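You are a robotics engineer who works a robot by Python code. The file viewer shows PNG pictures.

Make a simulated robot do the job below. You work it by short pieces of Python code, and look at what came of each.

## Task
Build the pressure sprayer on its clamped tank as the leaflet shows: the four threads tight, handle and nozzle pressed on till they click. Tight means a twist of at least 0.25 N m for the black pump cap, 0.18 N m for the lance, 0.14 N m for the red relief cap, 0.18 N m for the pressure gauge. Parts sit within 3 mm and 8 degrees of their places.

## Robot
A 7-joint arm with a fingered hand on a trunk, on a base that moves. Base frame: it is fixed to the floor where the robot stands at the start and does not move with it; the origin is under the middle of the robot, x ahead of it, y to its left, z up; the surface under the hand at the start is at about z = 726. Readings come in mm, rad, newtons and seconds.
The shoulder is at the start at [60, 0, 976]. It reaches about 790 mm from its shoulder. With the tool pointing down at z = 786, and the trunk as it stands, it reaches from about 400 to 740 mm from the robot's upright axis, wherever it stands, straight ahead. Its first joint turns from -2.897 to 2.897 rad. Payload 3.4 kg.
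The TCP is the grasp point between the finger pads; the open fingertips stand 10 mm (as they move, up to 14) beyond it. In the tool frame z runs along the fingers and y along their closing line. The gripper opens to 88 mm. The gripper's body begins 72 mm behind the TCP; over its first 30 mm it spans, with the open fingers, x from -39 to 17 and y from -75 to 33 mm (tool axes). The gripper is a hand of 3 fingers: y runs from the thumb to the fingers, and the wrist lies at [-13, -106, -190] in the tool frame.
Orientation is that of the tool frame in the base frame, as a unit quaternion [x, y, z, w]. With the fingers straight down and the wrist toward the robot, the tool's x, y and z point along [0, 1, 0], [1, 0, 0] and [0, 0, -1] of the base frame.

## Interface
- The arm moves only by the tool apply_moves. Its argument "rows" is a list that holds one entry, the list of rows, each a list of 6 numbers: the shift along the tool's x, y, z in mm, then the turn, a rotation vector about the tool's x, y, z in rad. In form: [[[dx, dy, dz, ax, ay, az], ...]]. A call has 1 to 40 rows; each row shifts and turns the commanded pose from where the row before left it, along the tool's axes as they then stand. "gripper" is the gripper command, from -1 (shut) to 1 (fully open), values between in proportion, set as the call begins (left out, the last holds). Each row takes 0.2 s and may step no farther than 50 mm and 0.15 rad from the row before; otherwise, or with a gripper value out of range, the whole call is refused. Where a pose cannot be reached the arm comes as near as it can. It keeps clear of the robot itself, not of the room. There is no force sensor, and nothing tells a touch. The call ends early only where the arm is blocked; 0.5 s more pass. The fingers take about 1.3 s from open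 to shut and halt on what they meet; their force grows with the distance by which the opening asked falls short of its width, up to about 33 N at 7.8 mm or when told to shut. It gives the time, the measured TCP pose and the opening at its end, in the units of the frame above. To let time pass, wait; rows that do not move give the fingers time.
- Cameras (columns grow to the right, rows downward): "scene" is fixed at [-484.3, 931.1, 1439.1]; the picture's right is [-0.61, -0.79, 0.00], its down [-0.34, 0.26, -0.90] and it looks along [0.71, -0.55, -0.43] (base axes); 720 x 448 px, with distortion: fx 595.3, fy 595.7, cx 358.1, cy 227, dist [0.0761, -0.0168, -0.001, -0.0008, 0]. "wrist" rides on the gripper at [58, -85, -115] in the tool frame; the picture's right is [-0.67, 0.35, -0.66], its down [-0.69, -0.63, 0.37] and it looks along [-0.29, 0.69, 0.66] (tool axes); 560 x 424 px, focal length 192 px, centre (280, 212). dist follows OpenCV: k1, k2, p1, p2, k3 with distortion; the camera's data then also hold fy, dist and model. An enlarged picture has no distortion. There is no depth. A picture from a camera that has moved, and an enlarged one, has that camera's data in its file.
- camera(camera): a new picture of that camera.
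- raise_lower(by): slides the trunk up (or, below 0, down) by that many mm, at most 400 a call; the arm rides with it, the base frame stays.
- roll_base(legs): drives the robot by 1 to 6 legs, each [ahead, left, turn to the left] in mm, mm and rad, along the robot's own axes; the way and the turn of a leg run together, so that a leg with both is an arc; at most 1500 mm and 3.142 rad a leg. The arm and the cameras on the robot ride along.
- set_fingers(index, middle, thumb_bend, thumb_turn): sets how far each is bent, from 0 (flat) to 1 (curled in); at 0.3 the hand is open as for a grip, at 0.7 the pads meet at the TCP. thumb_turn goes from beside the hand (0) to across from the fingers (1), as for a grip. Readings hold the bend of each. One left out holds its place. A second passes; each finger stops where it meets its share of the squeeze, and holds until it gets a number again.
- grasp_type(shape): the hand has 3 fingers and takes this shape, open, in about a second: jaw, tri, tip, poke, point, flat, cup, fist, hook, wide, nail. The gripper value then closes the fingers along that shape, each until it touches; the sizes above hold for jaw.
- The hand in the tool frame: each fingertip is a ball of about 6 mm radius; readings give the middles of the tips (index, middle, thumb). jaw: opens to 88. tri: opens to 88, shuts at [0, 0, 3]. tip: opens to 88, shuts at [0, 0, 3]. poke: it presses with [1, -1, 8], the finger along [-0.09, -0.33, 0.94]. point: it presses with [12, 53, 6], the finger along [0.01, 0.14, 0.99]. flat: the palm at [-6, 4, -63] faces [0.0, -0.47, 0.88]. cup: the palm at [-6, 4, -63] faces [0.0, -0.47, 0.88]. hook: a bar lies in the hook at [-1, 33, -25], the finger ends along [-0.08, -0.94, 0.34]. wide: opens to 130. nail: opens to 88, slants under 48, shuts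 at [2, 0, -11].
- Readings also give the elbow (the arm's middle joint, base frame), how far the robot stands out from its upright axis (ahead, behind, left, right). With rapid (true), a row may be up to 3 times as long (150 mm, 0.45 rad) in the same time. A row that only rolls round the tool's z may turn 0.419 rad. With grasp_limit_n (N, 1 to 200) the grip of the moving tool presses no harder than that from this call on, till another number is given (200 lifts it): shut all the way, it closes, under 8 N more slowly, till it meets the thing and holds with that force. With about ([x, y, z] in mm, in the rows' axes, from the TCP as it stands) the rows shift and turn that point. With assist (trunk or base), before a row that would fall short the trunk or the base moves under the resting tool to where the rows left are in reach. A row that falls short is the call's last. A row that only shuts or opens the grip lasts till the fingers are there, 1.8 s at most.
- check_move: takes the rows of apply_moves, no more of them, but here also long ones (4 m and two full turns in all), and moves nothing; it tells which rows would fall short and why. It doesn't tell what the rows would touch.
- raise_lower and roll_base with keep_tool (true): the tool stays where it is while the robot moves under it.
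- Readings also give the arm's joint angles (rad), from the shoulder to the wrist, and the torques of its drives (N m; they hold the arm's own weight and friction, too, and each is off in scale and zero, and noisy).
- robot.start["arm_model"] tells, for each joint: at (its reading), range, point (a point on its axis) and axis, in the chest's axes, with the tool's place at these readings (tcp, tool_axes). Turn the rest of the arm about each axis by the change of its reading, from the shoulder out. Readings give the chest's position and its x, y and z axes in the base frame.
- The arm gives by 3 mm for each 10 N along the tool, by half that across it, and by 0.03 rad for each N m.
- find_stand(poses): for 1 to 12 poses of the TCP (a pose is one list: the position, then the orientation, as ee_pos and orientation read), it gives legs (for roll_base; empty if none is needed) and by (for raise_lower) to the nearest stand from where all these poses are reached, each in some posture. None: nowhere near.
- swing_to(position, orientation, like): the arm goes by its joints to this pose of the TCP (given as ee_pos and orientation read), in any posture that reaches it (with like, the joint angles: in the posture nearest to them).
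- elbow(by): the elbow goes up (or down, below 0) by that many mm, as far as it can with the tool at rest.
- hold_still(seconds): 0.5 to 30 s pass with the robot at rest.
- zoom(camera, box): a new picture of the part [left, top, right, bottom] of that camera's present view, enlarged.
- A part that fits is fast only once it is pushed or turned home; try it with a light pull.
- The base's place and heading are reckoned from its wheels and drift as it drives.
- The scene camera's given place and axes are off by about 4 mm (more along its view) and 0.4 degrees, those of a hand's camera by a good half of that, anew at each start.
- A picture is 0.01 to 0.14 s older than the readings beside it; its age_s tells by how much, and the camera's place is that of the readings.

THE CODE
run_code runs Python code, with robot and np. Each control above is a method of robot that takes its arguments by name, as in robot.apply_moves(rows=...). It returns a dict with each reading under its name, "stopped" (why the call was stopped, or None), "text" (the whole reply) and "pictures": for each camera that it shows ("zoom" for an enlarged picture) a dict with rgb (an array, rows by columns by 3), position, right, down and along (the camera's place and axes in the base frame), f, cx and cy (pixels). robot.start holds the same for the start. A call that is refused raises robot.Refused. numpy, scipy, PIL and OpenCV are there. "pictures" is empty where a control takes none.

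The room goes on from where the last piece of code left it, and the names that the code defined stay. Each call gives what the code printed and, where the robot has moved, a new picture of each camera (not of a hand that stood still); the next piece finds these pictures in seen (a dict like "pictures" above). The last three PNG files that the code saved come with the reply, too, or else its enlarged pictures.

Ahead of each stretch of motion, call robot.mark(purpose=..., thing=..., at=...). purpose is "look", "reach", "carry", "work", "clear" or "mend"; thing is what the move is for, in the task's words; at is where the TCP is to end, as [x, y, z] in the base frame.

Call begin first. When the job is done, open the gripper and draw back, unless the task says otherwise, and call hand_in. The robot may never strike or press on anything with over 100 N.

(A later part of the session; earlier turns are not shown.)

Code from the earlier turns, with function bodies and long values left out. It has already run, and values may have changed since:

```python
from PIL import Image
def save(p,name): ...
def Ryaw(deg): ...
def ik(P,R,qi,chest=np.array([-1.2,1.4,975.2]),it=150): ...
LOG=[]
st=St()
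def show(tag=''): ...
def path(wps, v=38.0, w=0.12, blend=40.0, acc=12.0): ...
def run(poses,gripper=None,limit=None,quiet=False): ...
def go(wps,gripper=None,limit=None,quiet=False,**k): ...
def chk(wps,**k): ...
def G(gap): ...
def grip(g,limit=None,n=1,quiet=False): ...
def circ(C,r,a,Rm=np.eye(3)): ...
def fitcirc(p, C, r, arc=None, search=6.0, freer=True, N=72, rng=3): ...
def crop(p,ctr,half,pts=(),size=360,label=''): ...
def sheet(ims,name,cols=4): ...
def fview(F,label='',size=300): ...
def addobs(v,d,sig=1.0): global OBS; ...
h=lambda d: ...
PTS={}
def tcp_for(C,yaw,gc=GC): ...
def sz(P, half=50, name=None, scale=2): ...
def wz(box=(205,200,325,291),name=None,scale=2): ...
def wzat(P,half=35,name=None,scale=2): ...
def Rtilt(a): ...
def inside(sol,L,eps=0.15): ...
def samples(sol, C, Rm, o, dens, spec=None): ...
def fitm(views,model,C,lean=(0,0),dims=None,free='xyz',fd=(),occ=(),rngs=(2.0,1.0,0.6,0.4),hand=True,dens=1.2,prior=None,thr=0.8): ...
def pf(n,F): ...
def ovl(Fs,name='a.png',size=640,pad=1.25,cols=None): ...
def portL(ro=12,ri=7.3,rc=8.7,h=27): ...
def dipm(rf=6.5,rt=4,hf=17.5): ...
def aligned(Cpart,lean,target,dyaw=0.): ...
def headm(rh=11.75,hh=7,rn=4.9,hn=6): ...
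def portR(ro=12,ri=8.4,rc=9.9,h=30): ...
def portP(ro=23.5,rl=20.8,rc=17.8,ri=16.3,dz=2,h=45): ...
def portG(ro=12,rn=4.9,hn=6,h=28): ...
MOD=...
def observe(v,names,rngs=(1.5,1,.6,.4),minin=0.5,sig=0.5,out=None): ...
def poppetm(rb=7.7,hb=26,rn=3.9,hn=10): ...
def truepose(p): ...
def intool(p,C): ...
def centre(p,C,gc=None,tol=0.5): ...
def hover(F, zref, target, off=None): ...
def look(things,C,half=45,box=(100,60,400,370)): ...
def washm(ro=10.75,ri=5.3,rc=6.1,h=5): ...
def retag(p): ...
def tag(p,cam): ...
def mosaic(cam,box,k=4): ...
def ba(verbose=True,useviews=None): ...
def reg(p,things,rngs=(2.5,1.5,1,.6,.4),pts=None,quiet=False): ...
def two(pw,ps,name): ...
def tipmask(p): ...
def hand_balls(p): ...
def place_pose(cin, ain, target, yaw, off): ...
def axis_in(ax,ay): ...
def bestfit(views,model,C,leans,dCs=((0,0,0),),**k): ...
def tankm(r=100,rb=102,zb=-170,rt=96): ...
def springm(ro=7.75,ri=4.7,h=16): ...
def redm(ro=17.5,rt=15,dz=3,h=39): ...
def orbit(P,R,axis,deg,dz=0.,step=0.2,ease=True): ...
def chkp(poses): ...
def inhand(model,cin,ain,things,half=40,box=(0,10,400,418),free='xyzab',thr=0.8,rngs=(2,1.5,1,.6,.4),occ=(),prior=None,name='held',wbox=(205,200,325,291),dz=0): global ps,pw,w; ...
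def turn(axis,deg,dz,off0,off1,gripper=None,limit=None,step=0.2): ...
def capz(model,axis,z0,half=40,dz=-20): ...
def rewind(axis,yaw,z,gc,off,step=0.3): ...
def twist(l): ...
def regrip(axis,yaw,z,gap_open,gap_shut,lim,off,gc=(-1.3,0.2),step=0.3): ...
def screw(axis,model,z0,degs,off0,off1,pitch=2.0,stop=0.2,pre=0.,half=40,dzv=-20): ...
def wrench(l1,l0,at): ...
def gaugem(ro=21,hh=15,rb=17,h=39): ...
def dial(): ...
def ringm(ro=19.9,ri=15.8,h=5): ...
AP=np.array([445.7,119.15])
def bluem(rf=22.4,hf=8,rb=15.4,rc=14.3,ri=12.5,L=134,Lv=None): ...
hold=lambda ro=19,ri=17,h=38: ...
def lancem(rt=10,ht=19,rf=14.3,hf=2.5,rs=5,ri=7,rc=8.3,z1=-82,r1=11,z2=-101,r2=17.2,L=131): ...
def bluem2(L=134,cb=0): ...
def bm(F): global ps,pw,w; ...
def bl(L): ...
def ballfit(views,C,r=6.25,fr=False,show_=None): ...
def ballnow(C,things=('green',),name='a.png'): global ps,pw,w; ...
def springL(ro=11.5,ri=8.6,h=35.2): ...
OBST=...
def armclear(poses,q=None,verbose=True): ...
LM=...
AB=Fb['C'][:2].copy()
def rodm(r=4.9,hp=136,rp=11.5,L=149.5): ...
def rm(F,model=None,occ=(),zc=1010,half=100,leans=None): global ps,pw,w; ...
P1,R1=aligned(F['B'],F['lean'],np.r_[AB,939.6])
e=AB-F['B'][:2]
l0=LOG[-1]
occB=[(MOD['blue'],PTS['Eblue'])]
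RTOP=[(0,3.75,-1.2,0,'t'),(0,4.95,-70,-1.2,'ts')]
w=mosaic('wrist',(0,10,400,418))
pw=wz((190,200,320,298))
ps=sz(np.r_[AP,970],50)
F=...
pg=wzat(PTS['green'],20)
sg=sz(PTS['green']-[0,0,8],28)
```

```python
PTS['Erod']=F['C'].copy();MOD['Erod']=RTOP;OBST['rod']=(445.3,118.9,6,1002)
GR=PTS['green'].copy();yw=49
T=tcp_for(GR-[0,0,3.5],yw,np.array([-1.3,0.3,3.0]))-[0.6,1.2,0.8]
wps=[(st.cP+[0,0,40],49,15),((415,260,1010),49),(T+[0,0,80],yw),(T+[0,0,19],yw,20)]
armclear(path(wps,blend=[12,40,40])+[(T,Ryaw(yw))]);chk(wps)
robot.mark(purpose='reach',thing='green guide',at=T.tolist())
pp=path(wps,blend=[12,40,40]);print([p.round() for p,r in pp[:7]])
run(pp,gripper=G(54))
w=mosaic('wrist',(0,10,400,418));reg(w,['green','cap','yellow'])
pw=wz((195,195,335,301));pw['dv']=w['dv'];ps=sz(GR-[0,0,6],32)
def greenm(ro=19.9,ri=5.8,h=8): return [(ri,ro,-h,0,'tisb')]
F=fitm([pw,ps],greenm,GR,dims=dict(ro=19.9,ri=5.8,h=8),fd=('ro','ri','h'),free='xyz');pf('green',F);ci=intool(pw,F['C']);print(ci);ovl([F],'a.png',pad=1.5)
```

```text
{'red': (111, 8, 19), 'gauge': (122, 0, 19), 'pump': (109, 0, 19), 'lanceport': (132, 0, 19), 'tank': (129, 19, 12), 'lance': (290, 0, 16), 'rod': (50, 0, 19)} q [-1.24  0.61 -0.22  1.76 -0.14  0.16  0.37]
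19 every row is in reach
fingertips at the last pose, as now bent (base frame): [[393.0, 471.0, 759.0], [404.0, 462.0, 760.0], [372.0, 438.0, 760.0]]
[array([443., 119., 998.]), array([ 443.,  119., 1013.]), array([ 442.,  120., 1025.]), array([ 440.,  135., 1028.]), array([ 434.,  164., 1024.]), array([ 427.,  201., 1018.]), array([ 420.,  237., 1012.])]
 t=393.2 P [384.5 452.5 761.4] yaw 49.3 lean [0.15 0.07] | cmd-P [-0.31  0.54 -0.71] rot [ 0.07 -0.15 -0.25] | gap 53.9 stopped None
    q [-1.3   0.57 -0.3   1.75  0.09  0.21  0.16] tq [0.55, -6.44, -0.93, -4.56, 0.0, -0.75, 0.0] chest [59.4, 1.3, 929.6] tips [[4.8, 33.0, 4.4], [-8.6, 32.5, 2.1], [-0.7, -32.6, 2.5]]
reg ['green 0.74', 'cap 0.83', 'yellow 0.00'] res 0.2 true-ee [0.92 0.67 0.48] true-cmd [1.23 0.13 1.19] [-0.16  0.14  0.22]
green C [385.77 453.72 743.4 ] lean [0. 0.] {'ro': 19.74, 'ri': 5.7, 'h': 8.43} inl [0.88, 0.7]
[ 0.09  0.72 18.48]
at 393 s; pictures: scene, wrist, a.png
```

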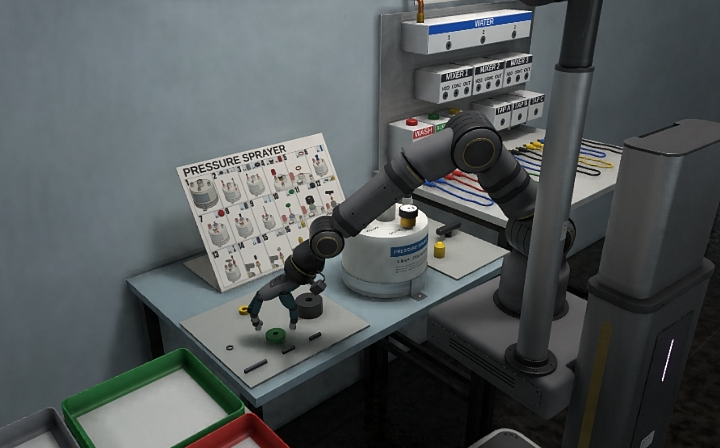

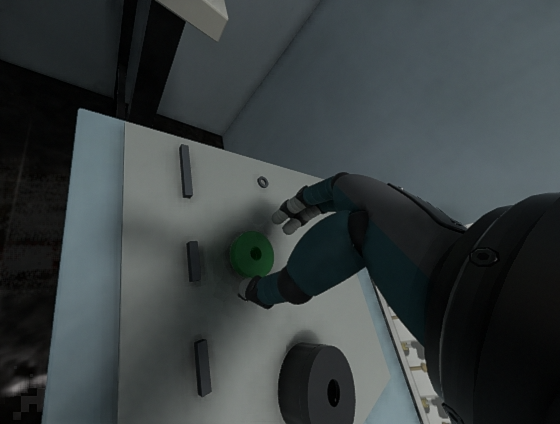

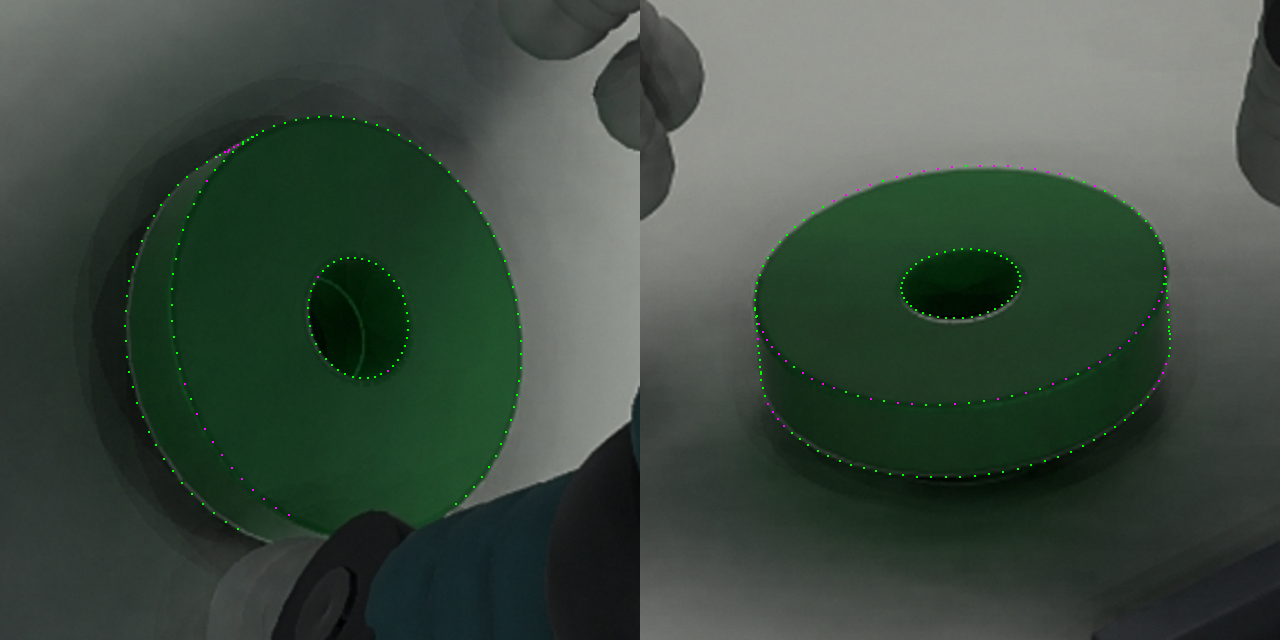

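```python
MOD['greenH']=[(5.7,19.8,-8.3,0,'tisb'),(5.7,11.5,-14.5,-8.3,'sb')]
d=st.cR@(ci-np.array([-1.3,0.2,-0.2]))
go([(st.cP+d,yw,10)],quiet=True)
grip(G(34.2),limit=10)
F=inhand(MOD['greenH'][:1],(-1.3,0.3,-0.2),(0,0,-1),['cap'],half=32,wbox=(195,190,335,296),dz=-6)
cin=F['cin'].copy();ain=np.array([0,0,-1.])
RT=PTS['Erod'].copy()
H,RH=place_pose(cin,ain,RT+[0,0,16+5],49,np.array([2.2,1.1,1.2]));print(H)
wps=[(st.cP+[0,0,60],yw,22),((405,340,960),49),((432,200,1055),49),(H+[0,0,20],RH),(H,RH,10)]
armclear(path(wps));chk(wps)
LM=['Ered','Egauge','cap','yellow']
if abs(cin[2])<1.8 and np.abs(np.degrees(F['ain'][:2])).max()<4:
    robot.mark(purpose='carry',thing='green guide',at=[445.5,118.9,946])
    go(wps)
    F=inhand(MOD['greenH'],cin,ain,LM,half=45,wbox=(190,195,330,301),dz=-22)
    Fr=fitm([pw,ps],RTOP,RT,free='xyzab',occ=[(MOD['greenH'],F['C'],F['lean'])]+occB,prior=[3,3,1,2,2]);pf('rod',Fr);print('bottom',F['C']-16*F['R'][:,2]);ovl([F,Fr],'a.png',pad=1.1)
```

```text
t=396.8 P [385.5 455.6 743.7] yaw 49.1 lean [0.08 0.21] | cmd-P [-2.02 -1.25 -1.69] rot [ 0.21 -0.08 -0.14] | gap 33.2 stopped None
    q [-1.29  0.61 -0.28  1.75  0.09  0.17  0.16] tq [-0.01, -6.95, -1.32, -4.78, 0.0, -0.61, 0.02] chest [59.4, 1.3, 929.6] tips [[4.9, 22.4, 3.8], [-8.9, 21.4, 2.8], [0.0, -24.4, 2.4]]
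reg ['cap 0.79'] res 0.1 true-ee [-0.37 -0.95  0.31] true-cmd [1.65 0.3  2.  ] [-0.25  0.13  0.13]
held C [385.35 452.88 743.64] lean [ 1.56 -1.34] {} inl [0.82, 0.84]
   in tool [-1.33 -1.2   0.37] [-2.12 -0.27]
[ 442.3   119.43 1022.21]
{'red': (123, 9, 19), 'gauge': (146, 18, 19), 'pump': (134, 18, 19), 'lanceport': (157, 18, 19), 'tank': (133, 0, 12), 'lance': (309, 18, 16), 'rod': (73, 18, 19)} q [-0.95 -0.41 -0.62  1.92  0.1   1.01 -0.58]
19 every row is in reach
fingertips at the last pose, as now bent (base frame): [[455.0, 140.0, 1020.0], [466.0, 130.0, 1021.0], [428.0, 101.0, 1021.0]]
 t=401.2 P [ 445.5  119.9 1024.1] yaw 49.1 lean [0.19 0.17] | cmd-P [-3.2  -0.47 -1.89] rot [ 0.17 -0.19 -0.14] | gap 32.9 stopped None
    q [-1.1  -0.44 -0.72  1.9   0.02  1.01 -0.52] tq [0.23, -0.46, 1.65, -5.37, 0.13, -0.64, 0.02] chest [59.2, 0.2, 930.8] tips [[5.8, 22.4, 4.2], [-9.0, 22.3, 3.8], [-0.1, -25.9, 2.5]]
reg ['Ered 0.54', 'Egauge 0.90', 'cap 0.55', 'yellow 0.71'] res 0.6 true-ee [-0.08  0.51 -0.63] true-cmd [3.12 0.98 1.26] [-0.06  0.2   0.23]
held C [ 446.02  118.4  1022.59] lean [ 3.18 -2.48] {} inl [0.74, 0.51]
   in tool [-1.77 -1.14  0.88] [-3.91  0.02]
rod C [ 444.8   118.67 1001.81] lean [0.25 0.06] {} inl [0.96, 0.89]
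bottom [ 445.13  119.09 1006.63]
at 401 s; pictures: scene, wrist, a.png
```

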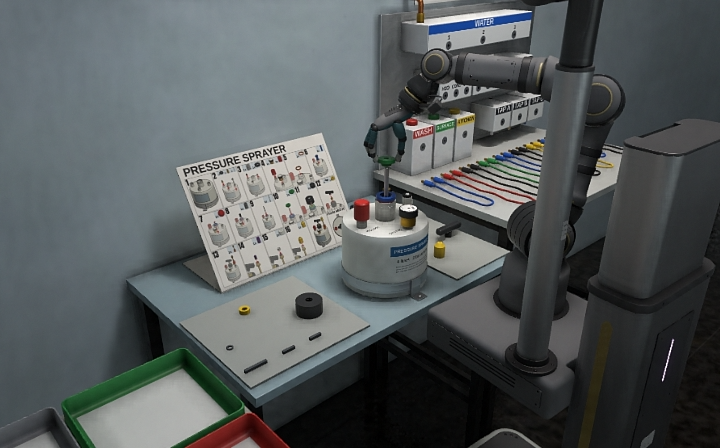

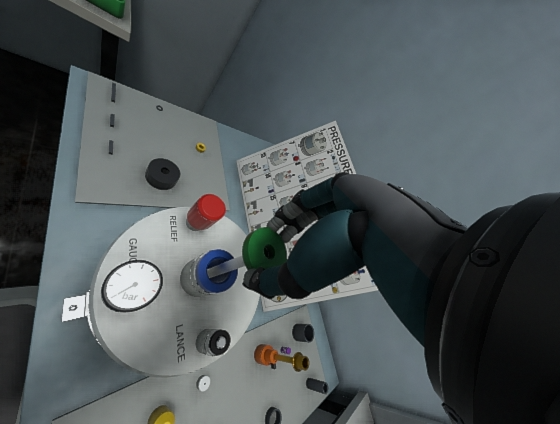

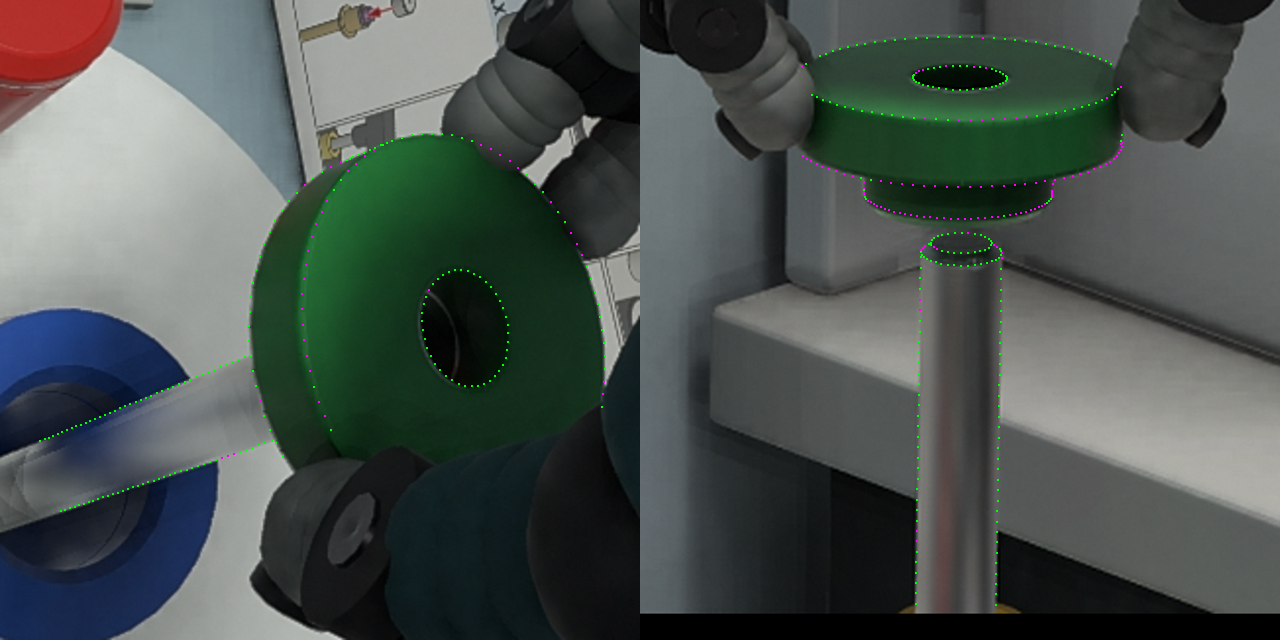

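```python
RT=Fr['C'].copy()
Cb=F['C']-16*F['R'][:,2]
P1,R1=aligned(Cb,F['lean']*0.85,RT+[0,0,1.5])
go([(P1,R1,2.5),(P1-[0,0,7],R1,3)],blend=0.3,quiet=True)
F=inhand(MOD['greenH'],F['cin'],F['ain'],LM,half=45,wbox=(190,195,330,301),dz=-22)
Fr=fitm([pw,ps],RTOP,RT,free='xyab',occ=[([(0,19.8,-8.3,0,''),(0,11.5,-16,-8.3,'')],F['C'],F['lean'])]+occB,prior=[3,3,1,2,2]);pf('rod',Fr);print('bottom',F['C']-16*F['R'][:,2]);ovl([F,Fr],'a.png',pad=1.1);show()
```

```text
reg ['Ered 0.58', 'Egauge 0.86', 'cap 0.58', 'yellow 0.74'] res 0.5 true-ee [ 0.12  0.39 -0.69] true-cmd [3.18 0.5  1.89] [-0.05  0.22  0.17]
held C [ 445.11  118.02 1012.85] lean [ 0.81 -0.67] {} inl [0.74, 0.6]
   in tool [-1.83 -1.11  0.86] [-4.33  0.02]
rod C [ 444.89  118.68 1001.81] lean [0.11 0.03] {} inl [0.97, 0.97]
bottom [444.89 118.21 996.86]
 t=403.5 P [ 444.3  119.7 1014.3] yaw 49.1 lean [-2.46  2.26] | cmd-P [-3.06 -0.11 -2.58] rot [ 0.16 -0.25 -0.13] | gap 32.9 stopped None
    q [-1.06 -0.46 -0.66  1.96 -0.04  0.95 -0.5 ] tq [0.31, -0.65, 1.43, -5.34, 0.13, -0.69, 0.01] chest [59.2, 0.2, 930.8] tips [[5.8, 22.4, 4.2], [-9.0, 22.3, 3.8], [-0.1, -25.9, 2.5]]
at 404 s; pictures: scene, wrist, a.png
```

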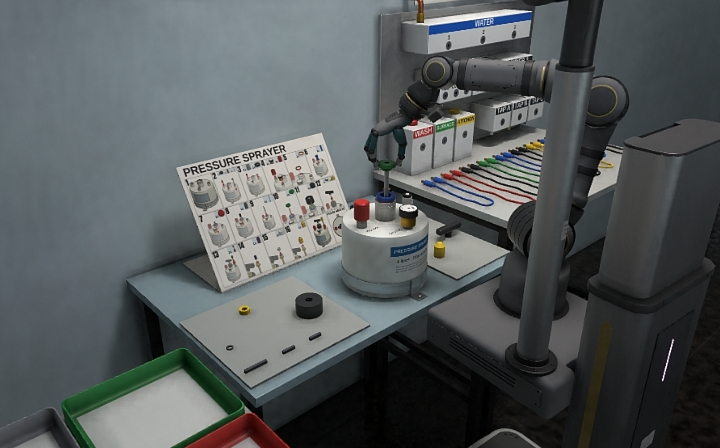

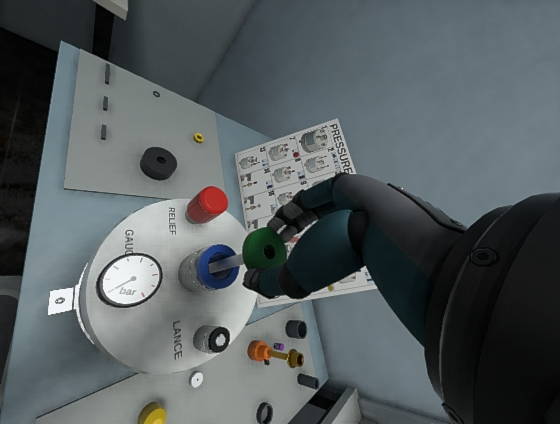

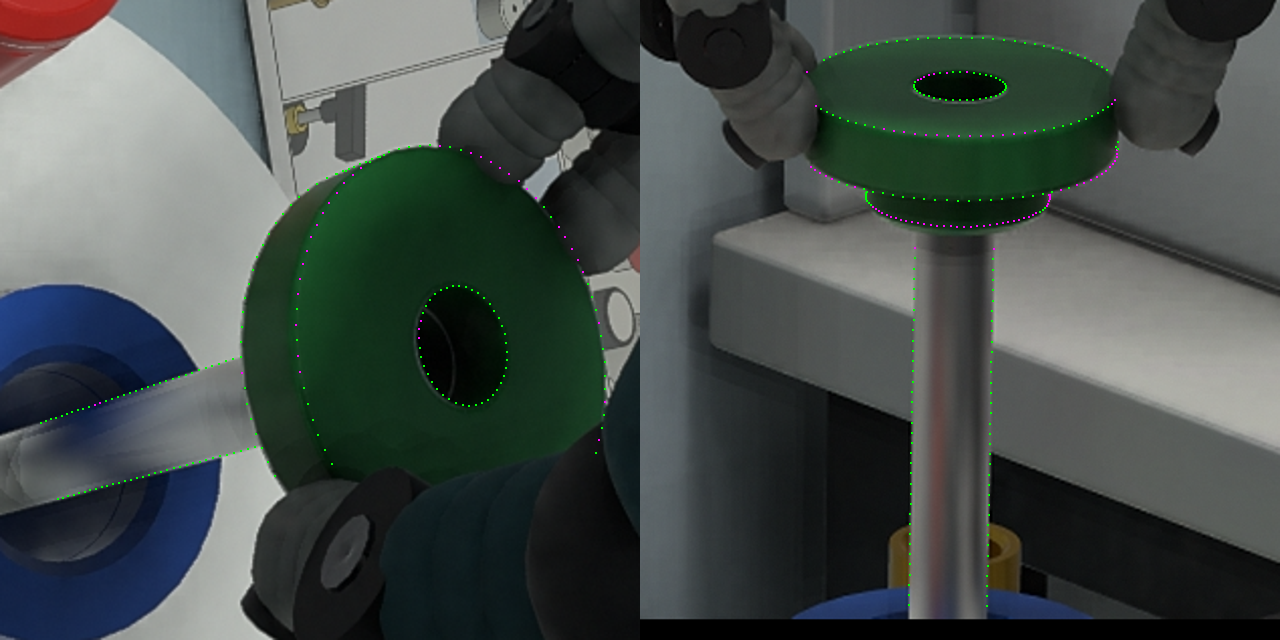

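```python
pw3=wz((170,225,270,301));pw3['dv']=w['dv'];ps3=sz(np.r_[AP,935],32)
Fb=fitm([pw3,ps3],MOD['Eblue'],PTS['Eblue'],free='xyz',occ=[([(0,4.95,-100,0,'')],RT),(MOD['greenH'],F['C'],F['lean'])]);pf('blue',Fb);PTS['Eblue']=Fb['C'].copy();AB=Fb['C'][:2].copy()
l0=LOG[-1]
e=AB-F['C'][:2]
go([(st.cP+np.r_[0,0.5,-15],st.cR,6),(st.cP+np.r_[e,955-F['C'][2]],st.cR,10),(st.cP+np.r_[e,947.2-F['C'][2]],st.cR,3)],blend=3)
print(wrench(LOG[-1],l0,st.P)[0])
RODO=[([(0,4.95,-100,0,'')],RT)]
F=inhand(MOD['greenH'][:1],F['cin'],F['ain'],LM,half=48,wbox=(190,185,340,299),dz=10,occ=RODO);ovl([F],'a.png',pad=1.9);save(ps,'b.png')
```

```text
blue C [445.23 118.46 937.05] lean [0. 0.] {} inl [0.66, 0.86]
 t=406.0 P [442.4 120.  947.3] yaw 49.0 lean [-2.39  2.12] | cmd-P [-1.05  0.03 -1.24] rot [ 0.01 -0.31  0.01] | gap 32.7 stopped None
    q [-1.06 -0.46 -0.72  2.16 -0.02  0.74 -0.56] tq [-0.25, -0.02, 1.32, -5.35, 0.19, -0.67, -0.01] chest [59.2, 0.2, 930.8] tips [[5.8, 22.4, 4.2], [-9.0, 22.3, 3.8], [-0.1, -25.9, 2.5]]
[ 4.02  1.71 -0.46 -0.2   0.77  0.3 ]
reg ['Ered 0.62', 'Egauge 0.75', 'cap 0.57', 'yellow 0.67'] res 0.4 true-ee [0.9  1.07 0.41] true-cmd [1.95 1.04 1.64] [-0.02  0.18  0.17]
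held C [444.01 118.44 947.49] lean [1.79 0.73] {} inl [0.68, 0.76]
   in tool [-2.24 -1.52  0.34] [-4.17  1.77]
at 406 s; pictures: scene, wrist, a.png, b.png
```

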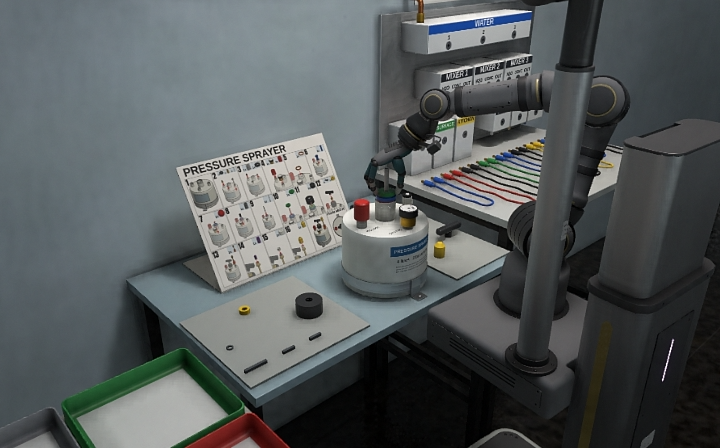

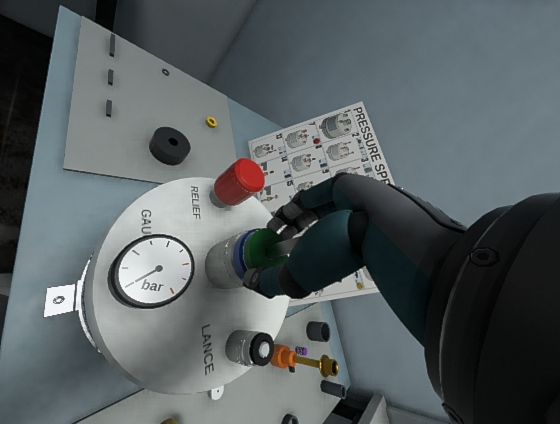

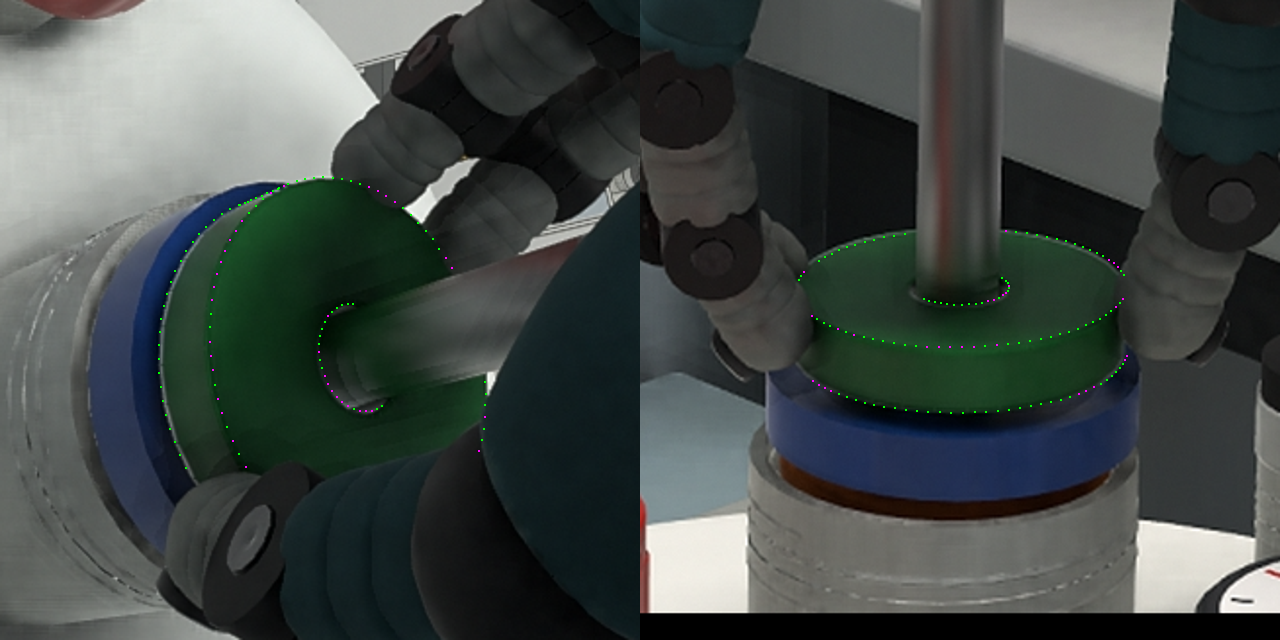

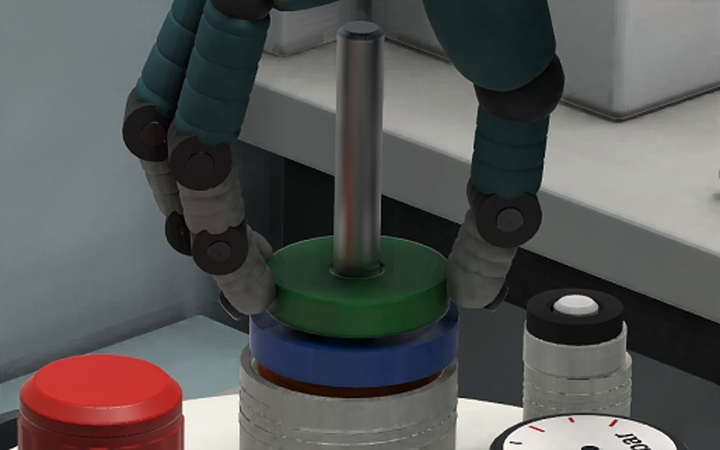

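```python
run([(st.cP+[1.0,0.2,-0.4],st.cR)],quiet=True)
robot.mark(purpose='clear',thing='green guide',at=st.cP.tolist())
grip(G(52))
w=mosaic('wrist',(0,10,400,418));reg(w,LM);pw=wz((185,185,335,299));pw['dv']=w['dv'];ps=sz(np.r_[AP,965],60)
F=fitm([pw,ps],MOD['greenH'][:1],np.r_[AB,945.3],free='xyzab',occ=RODO);pf('green',F)
Fb=fitm([pw,ps],MOD['Eblue'],PTS['Eblue'],free='xyz',occ=RODO+[([(0,19.8,-8.3,0,'')],F['C'])]);pf('blue',Fb)
Fr=fitm([pw,ps],[(0,3.75,-1.2,0,'t'),(0,4.95,-55,-1.2,'ts')],RT,free='xyzab',prior=[3,3,3,2,2]);pf('rod',Fr)
ovl([F,Fb,Fr],'a.png',pad=1.15);p=sz(np.r_[AP,1000],45,'b.png')
```

```text
t=407.5 P [442.6 119.8 947. ] yaw 49.0 lean [-2.6  2.2] | cmd-P [-0.25  0.43 -1.34] rot [ 0.09 -0.1   0.01] | gap 55.0 stopped None
    q [-1.06 -0.46 -0.72  2.16 -0.02  0.74 -0.56] tq [0.09, -0.23, 1.59, -5.73, 0.13, -0.57, 0.04] chest [59.2, 0.2, 930.8] tips [[6.3, 32.5, 4.3], [-9.1, 31.7, 3.9], [0.1, -32.9, 3.0]]
reg ['Ered 0.65', 'Egauge 0.84', 'cap 0.57', 'yellow 0.65'] res 0.5 true-ee [1.09 1.01 0.18] true-cmd [1.34 0.58 1.52] [-0.04  0.17  0.2 ]
green C [444.8  118.23 945.3 ] lean [0.28 0.01] {} inl [0.58, 0.7]
blue C [445.2  118.39 936.87] lean [0. 0.] {} inl [0.84, 0.8]
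rod C [ 444.69  118.77 1001.88] lean [0.03 0.17] {} inl [0.47, 0.81]
at 408 s; pictures: scene, wrist, a.png, b.png
```

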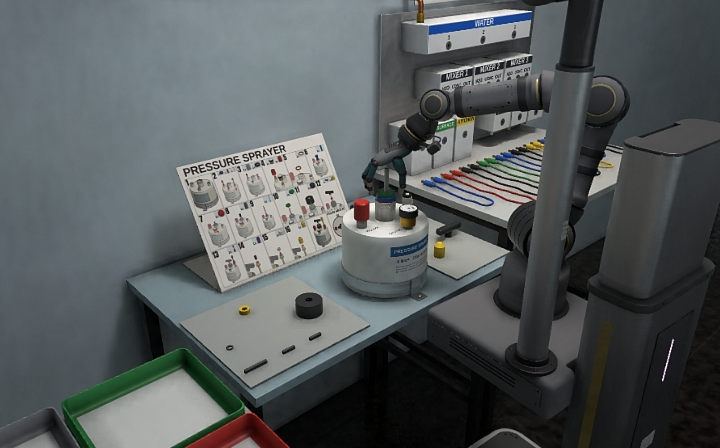

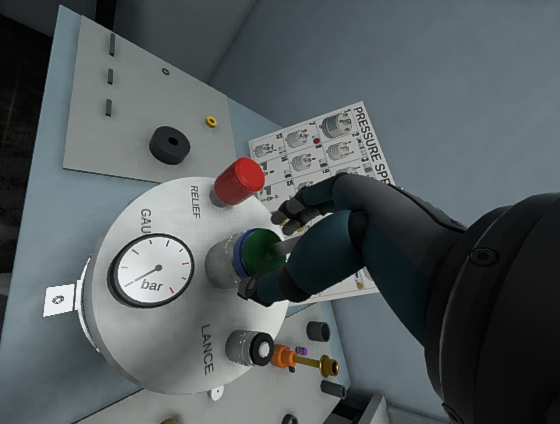

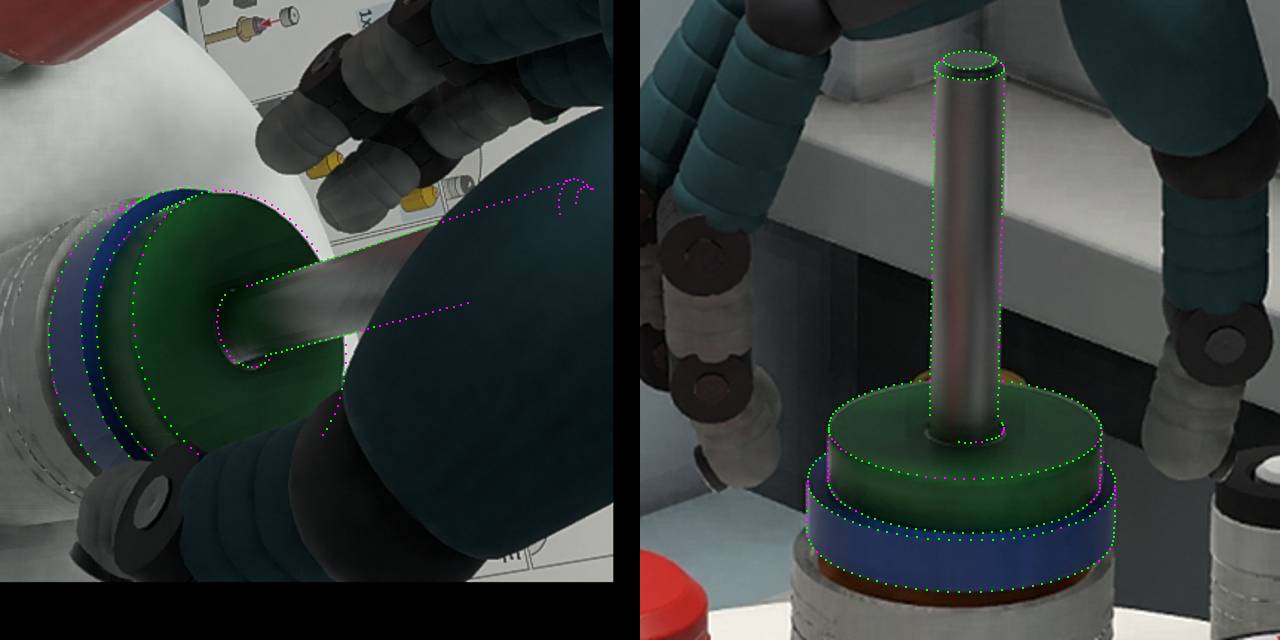

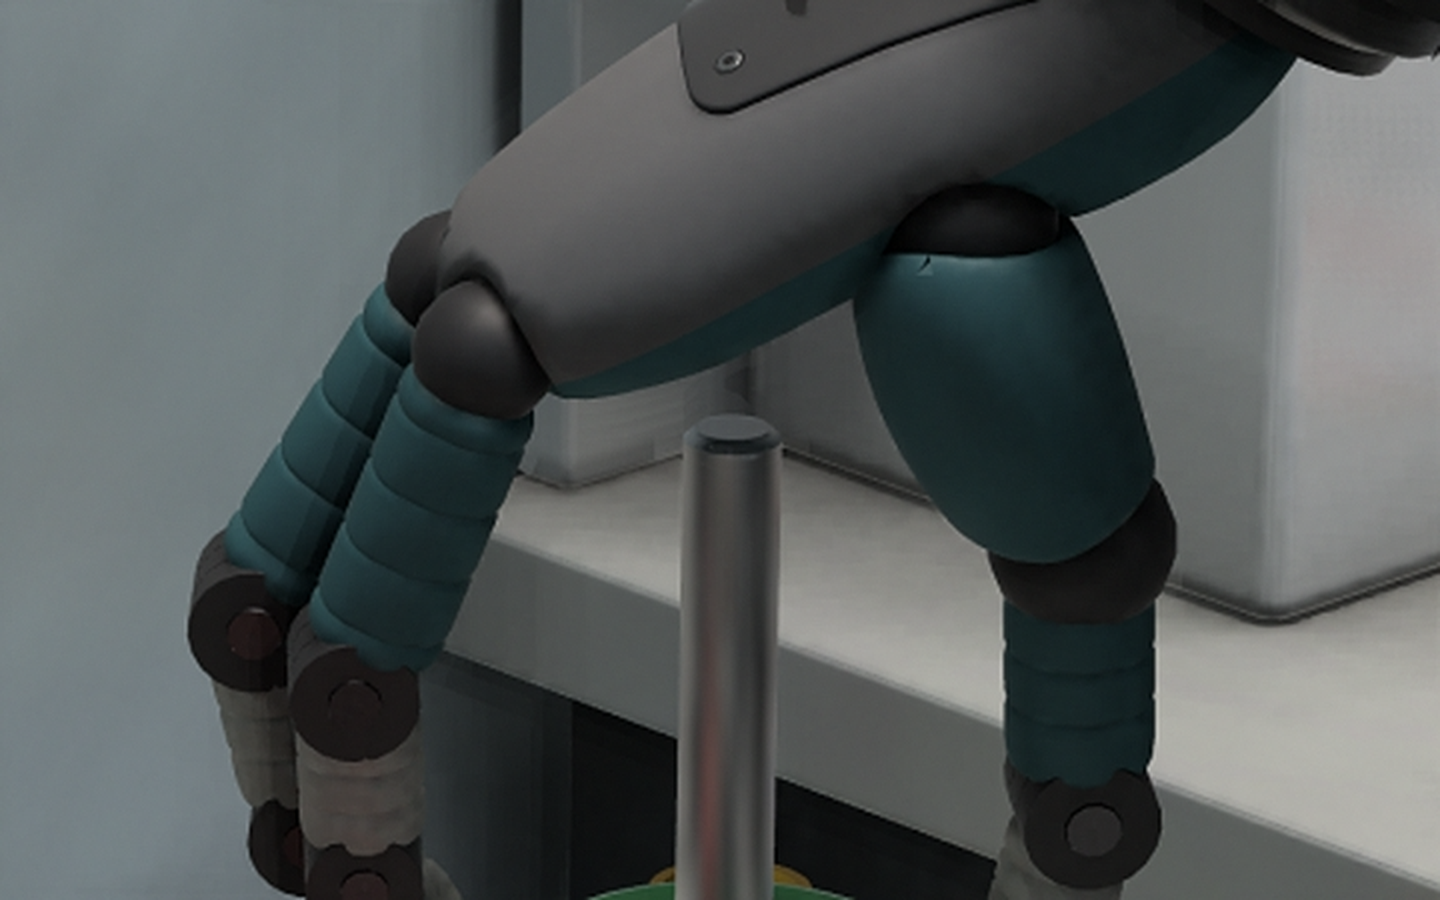

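```python
PTS['Egreen']=F['C'].copy();PTS['Eblue']=Fb['C'].copy();RT=np.array([444.75,118.75,1001.9]);PTS['Erod']=RT
CP=PTS['cap'].copy();yw=32
T=tcp_for(CP-[0,0,7],yw,np.array([-1.3,0.2,3.0]))-[1.0,0.6,1.4]
wps=[(st.cP+[0,0,88],49,20),((432,270,1005),42),(T+[0,0,80],yw),(T+[0,0,21],yw,20)]
armclear(path(wps,blend=[12,40,40])+[(T,Ryaw(yw))]);chk(wps)
robot.mark(purpose='reach',thing='black pump cap',at=T.tolist())
pp=path(wps,blend=[12,40,40]);print([p.round() for p,r in pp[:9]])
run(pp,gripper=G(72))
w=mosaic('wrist',(0,10,400,418));reg(w,['cap','yellow'],pts={})
pw=wz((180,185,350,314));pw['dv']=w['dv'];ps=sz(CP-[0,0,15],42)
def capm(ro=28.85,ri=7.7,h=31): return [(ri,ro,-h,0,'tisb')]
F=fitm([pw,ps],capm,CP,dims=dict(ro=28.85,ri=7.7,h=31),fd=('ro','ri','h'),free='xyz');pf('cap',F);ci=intool(pw,F['C']);print(ci);ovl([F],'a.png',pad=1.2)
```

```text
{'red': (61, 19, 12), 'gauge': (78, 0, 19), 'pump': (65, 0, 19), 'lanceport': (93, 0, 19), 'tank': (51, 19, 13), 'lance': (265, 0, 16), 'rod': (10, 0, 18)} q [-1.24  0.42 -0.39  2.05 -0.65  0.11  1.  ]
19 every row is in reach
fingertips at the last pose, as now bent (base frame): [[452.0, 367.0, 771.0], [460.0, 355.0, 771.0], [400.0, 328.0, 772.0]]
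[array([442., 120., 953.]), array([442., 120., 971.]), array([442., 120., 990.]), array([ 442.,  120., 1009.]), array([ 442.,  121., 1028.]), array([ 441.,  138., 1030.]), array([ 439.,  170., 1024.]), array([ 436.,  206., 1017.]), array([ 434.,  242., 1010.])]
 t=411.9 P [428.2 345.3 775.8] yaw 32.4 lean [-0.05  0.16] | cmd-P [-0.85 -0.26 -2.13] rot [ 0.16  0.04 -0.36] | gap 71.6 stopped None
    q [-1.28  0.36 -0.43  2.04 -0.38  0.17  0.71] tq [-0.13, -5.21, -1.31, -4.88, -0.03, -0.63, 0.05] chest [59.1, 1.1, 930.2] tips [[5.4, 41.3, 3.9], [-9.8, 42.4, 2.9], [0.4, -41.9, 1.8]]
reg ['cap 0.69', 'yellow 0.95'] res 0.2 true-ee [ 0.05  0.5  -1.  ] true-cmd [0.9  0.77 1.13] [-0.14 -0.1   0.37]
cap C [429.16 344.64 758.12] lean [0. 0.] {'ro': 28.85, 'ri': 7.89, 'h': 30.9} inl [0.82, 0.79]
[-1.42  0.15 16.69]
at 412 s; pictures: scene, wrist, a.png
```

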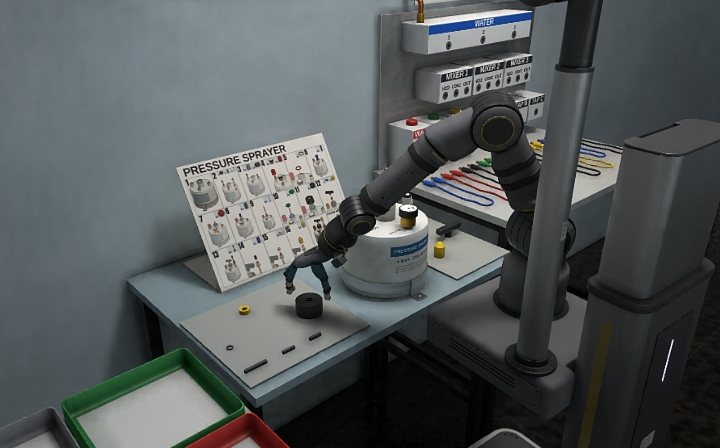

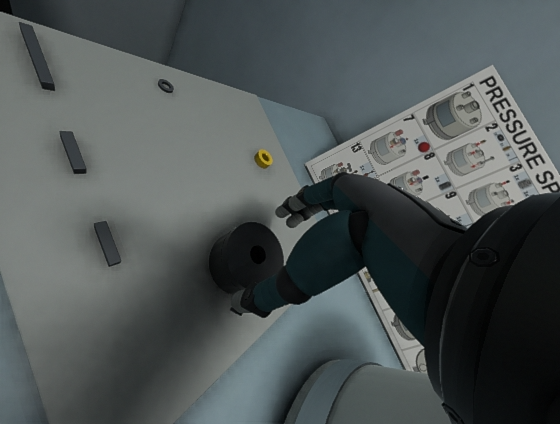

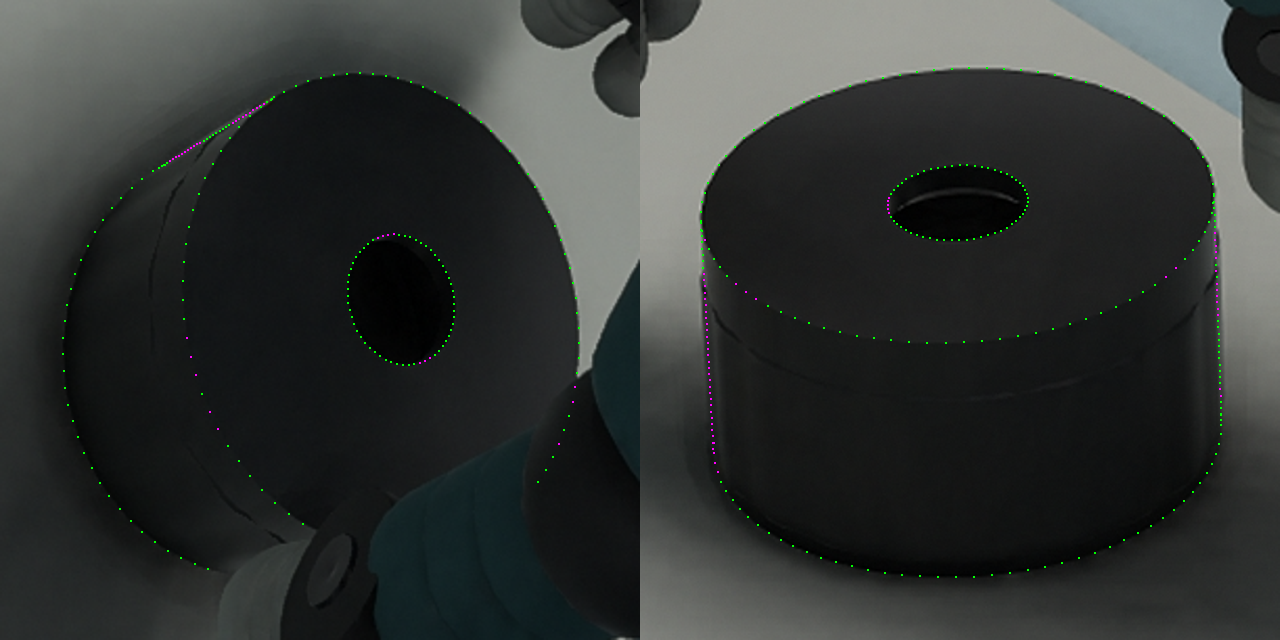

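```python
MOD['capH']=capm(28.85,7.9,30.9)
d=st.cR@(ci-np.array([-1.2,0.1,-4.5]))
go([(st.cP+d,yw,10)],quiet=True)
grip(G(51),limit=14)
F=inhand(MOD['capH'],(-1.3,0.2,-4.5),(0,0,-1),['yellow'],half=42,wbox=(180,180,350,309),dz=-15)
cin=F['cin'].copy();ain=np.array([0,0,-1.]);YS=150
H,RH=place_pose(cin,ain,np.r_[RT[:2]+[0.4,0.2],1002+31+5],YS,np.array([1.8,1.0,0.6]));print(H)
wps=[(st.cP+[0,0,70],yw,22),((425,290,985),55),((435,200,1072),100),(H+[0,0,20],RH),(H,RH,10)]
armclear(path(wps));chk(wps)
pp=path(wps)[3::4]+[(H,RH),(H-[0,0,85],RH)]
chkp(pp+orbit(H-[0,0,85],RH,AP,-280,-1.5,step=0.25,ease=False))
```

```text
t=414.8 P [426.8 343.6 754.2] yaw 32.4 lean [-0.05  0.16] | cmd-P [ 0.71  1.27 -1.72] rot [ 0.16  0.04 -0.36] | gap 52.8 stopped None
    q [-1.3   0.42 -0.46  2.05 -0.38  0.1   0.73] tq [0.26, -5.48, -1.16, -4.29, -0.02, -0.41, 0.03] chest [59.1, 1.1, 930.2] tips [[4.3, 32.2, 2.8], [-9.6, 32.2, 3.5], [-0.3, -33.0, 2.3]]
reg ['yellow 1.00'] res 0.2 true-ee [0.93 0.75 0.22] true-cmd [ 0.22 -0.52  1.94] [-0.1  -0.07  0.29]
held C [428.18 344.48 758.41] lean [-0.27 -0.25] {} inl [0.4, 0.88]
   in tool [-0.14  0.44 -3.99] [-0.18 -0.36]
[ 443.66  117.6  1033.41]
{'red': (61, 0, 12), 'gauge': (95, 0, 12), 'pump': (114, 0, 12), 'lanceport': (168, 25, 19), 'tank': (54, 0, 13), 'lance': (295, 25, 19), 'rod': (83, 25, 19)} q [ 0.56  0.62  1.27  1.13  0.02  2.01 -1.89]
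26 would fall short: row 22, 23 (row 22: joint 6 at its end (1 is at the shoulder); short by 4.0 mm and 0.052 rad; the last pose is in reach with the trunk moved by 50.0 mm; with assist the robot looks for a place from which the rows are in reach)
fingertips at the last pose, as now bent (base frame): [[415.0, 130.0, 1032.0], [422.0, 142.0, 1032.0], [474.0, 102.0, 1032.0]]
would fall short: row 6, 7 (row 6: joint 6 at its end (1 is at the shoulder); short by 16.0 mm and 0.14 rad; another posture of the arm reaches the last pose; with assist the robot looks for a place from which the rows are in reach)
at 415 s; pictures: scene, wrist, 1677_zoom.png, 1678_zoom.png, 1679_zoom.png
```

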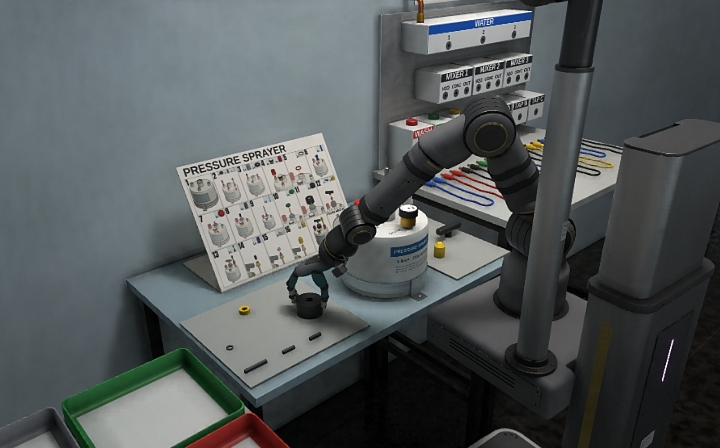

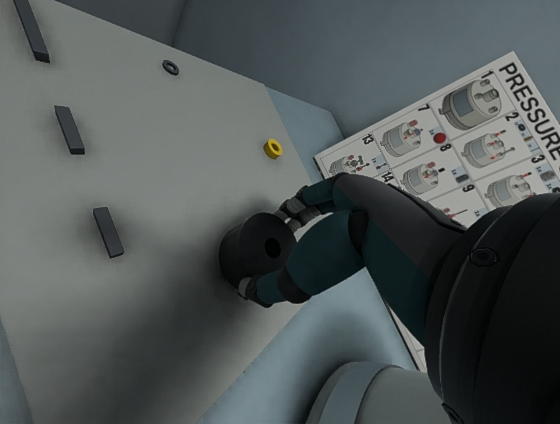

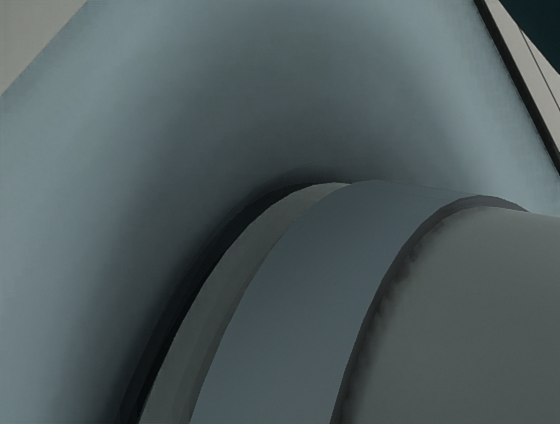

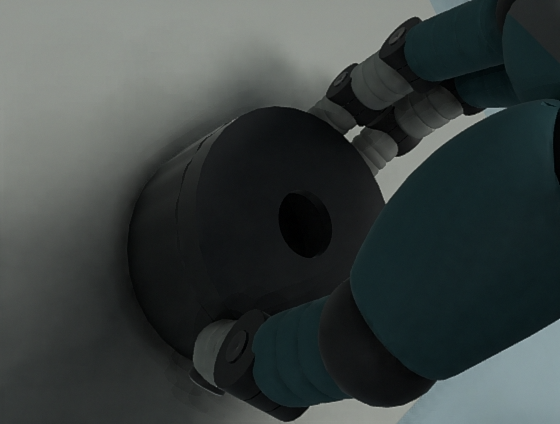

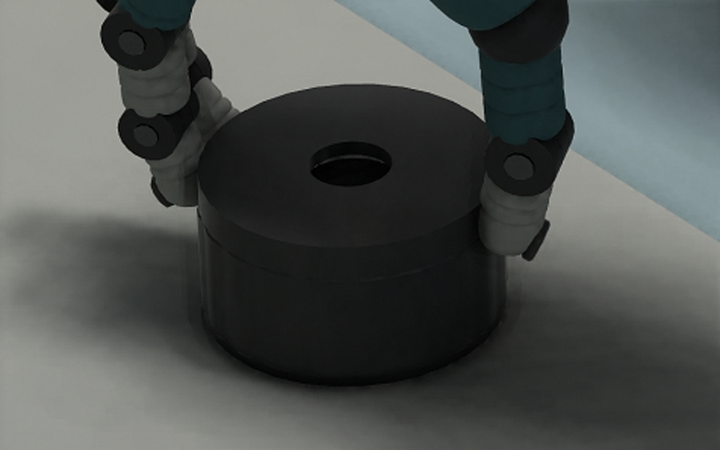

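```python
def yawrange(C,z,chz):
    chh=np.array([59,0.5,chz]);out=[]
    for sg in (1,-1):
        q=np.array([-0.6,-0.5,0,2.2,-0.3,0.9,0.6]);last=None
        for y in np.arange(0,200,5)*sg:
            q,e1,e2=ik(tcp_for(np.r_[C[:2],z],y,np.array([-1.3,0,0])),Ryaw(y),q,chh,it=120 if y==0 else 40)
            if e1>0.5 or e2>0.3 or abs(q[5])>1.98 or abs(q[6])>2.95: break
            last=int(y)
        out.append(last)
    return out
for chz in (930,980,1030,1070):
    print(chz,'pump hover',yawrange(AP,1050,chz),'pump',yawrange(AP,948,chz),'lance top',yawrange(PTS['Plance'],1030,chz),'lance hover',yawrange(PTS['Plance'],1075,chz))
    chh=np.array([59,0.5,chz])
    for n,P,y in (('yellow',(514,455,736),20),('handle',(490,-150,757),0),('purple',(686,-52,745),15),('white',(501,-40,737),30),('white',(501,-40,737),-20),('nozzle',(438,-58,750),50),('nozzle',(438,-58,750),-50),('lance',(625,-39,850),20)):
        q=np.array([-0.3,0.3,-0.3,2.0,0,0.3,0.3]);q,e1,e2=ik(np.array(P,float),Ryaw(y),q,chh);print('    ',n,y,q,round(e1,1))
```

```text
930 pump hover [120, -85] pump [170, -130] lance top [130, -105] lance hover [120, -90]
     yellow 20 [-1.13  0.93 -0.31  1.24 -0.28  0.49  0.87] 0.0
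     handle 0 [ 1.38  0.37  0.88  2.25  0.63  0.12 -1.22] 0.0
     purple 15 [ 0.44  0.8   0.35  1.43  0.17  0.36 -0.67] 0.0
     white 30 [ 1.27  0.55  1.    2.24  0.34  0.19 -1.29] 0.0
     white -20 [-0.75  0.32 -0.83  2.39 -0.19 -0.08  0.56] 0.0
     nozzle 50 [ 1.38  0.37  0.9   2.3   0.66  0.59 -1.95] 0.0
     nozzle -50 [-1.47  0.45 -1.44  2.53 -0.45  0.19  1.43] 0.0
     lance 20 [ 0.42  0.4   0.26  1.68  0.44  0.56 -0.87] 0.0
980 pump hover [145, -105] pump [180, -145] lance top [145, -125] lance hover [135, -105]
     yellow 20 [-1.16  1.05 -0.37  1.22 -0.22  0.4   0.89] 0.0
     handle 0 [ 1.31  0.57  0.8   2.25 -0.04 -0.04 -0.66] 0.0
     purple 15 [ 0.47  0.93  0.4   1.42  0.08  0.27 -0.65] 0.0
     white 30 [ 1.2   0.74  0.9   2.22 -0.08  0.06 -0.99] 0.0
     white -20 [-0.53  0.49 -0.59  2.37 -0.07 -0.25  0.5 ] 0.0
     nozzle 50 [ 1.5   0.74  1.03  2.29  0.06  0.36 -1.56] 0.0
     nozzle -50 [-1.21  0.65 -1.13  2.52 -0.08  0.    1.22] 0.0
     lance 20 [ 0.54  0.51  0.41  1.73  0.37  0.41 -0.89] 0.0
1030 pump hover [170, -130] pump [195, -175] lance top [165, -150] lance hover [150, -130]
     yellow 20 [-1.18  1.19 -0.42  1.16 -0.15  0.33  0.9 ] 0.0
     handle 0 [ 1.13  0.7   0.59  2.21 -0.32 -0.18 -0.41] 0.0
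     purple 15 [ 0.49  1.07  0.43  1.37 -0.02  0.19 -0.62] 0.0
     white 30 [ 1.09  0.89  0.76  2.17 -0.35 -0.05 -0.8 ] 0.0
     white -20 [-0.4   0.68 -0.45  2.31  0.02 -0.39  0.46] 0.0
     nozzle 50 [ 1.45  0.95  0.93  2.25 -0.27  0.26 -1.37] 0.0
     nozzle -50 [-1.01  0.81 -0.88  2.47  0.13 -0.14  1.13] 0.0
     lance 20 [ 0.63  0.64  0.52  1.75  0.23  0.28 -0.84] 0.0
1070 pump hover [175, -145] pump [195, -185] lance top [180, -165] lance hover [160, -150]
     yellow 20 [-1.19  1.31 -0.45  1.08 -0.09  0.3   0.91] 0.0
     handle 0 [ 0.99  0.81  0.43  2.15 -0.43 -0.29 -0.32] 0.0
     purple 15 [ 0.49  1.19  0.44  1.31 -0.1   0.15 -0.6 ] 0.0
     white 30 [ 1.    1.    0.65  2.1  -0.51 -0.13 -0.69] 0.0
     white -20 [-0.34  0.83 -0.37  2.24  0.07 -0.48  0.44] 0.0
     nozzle 50 [ 1.4   1.09  0.85  2.19 -0.48  0.2  -1.26] 0.0
     nozzle -50 [-0.9   0.94 -0.73  2.4   0.25 -0.24  1.08] 0.0
     lance 20 [ 0.66  0.76  0.56  1.75  0.1   0.19 -0.78] 0.0
at 415 s; pictures: none, as the robot has not moved
```

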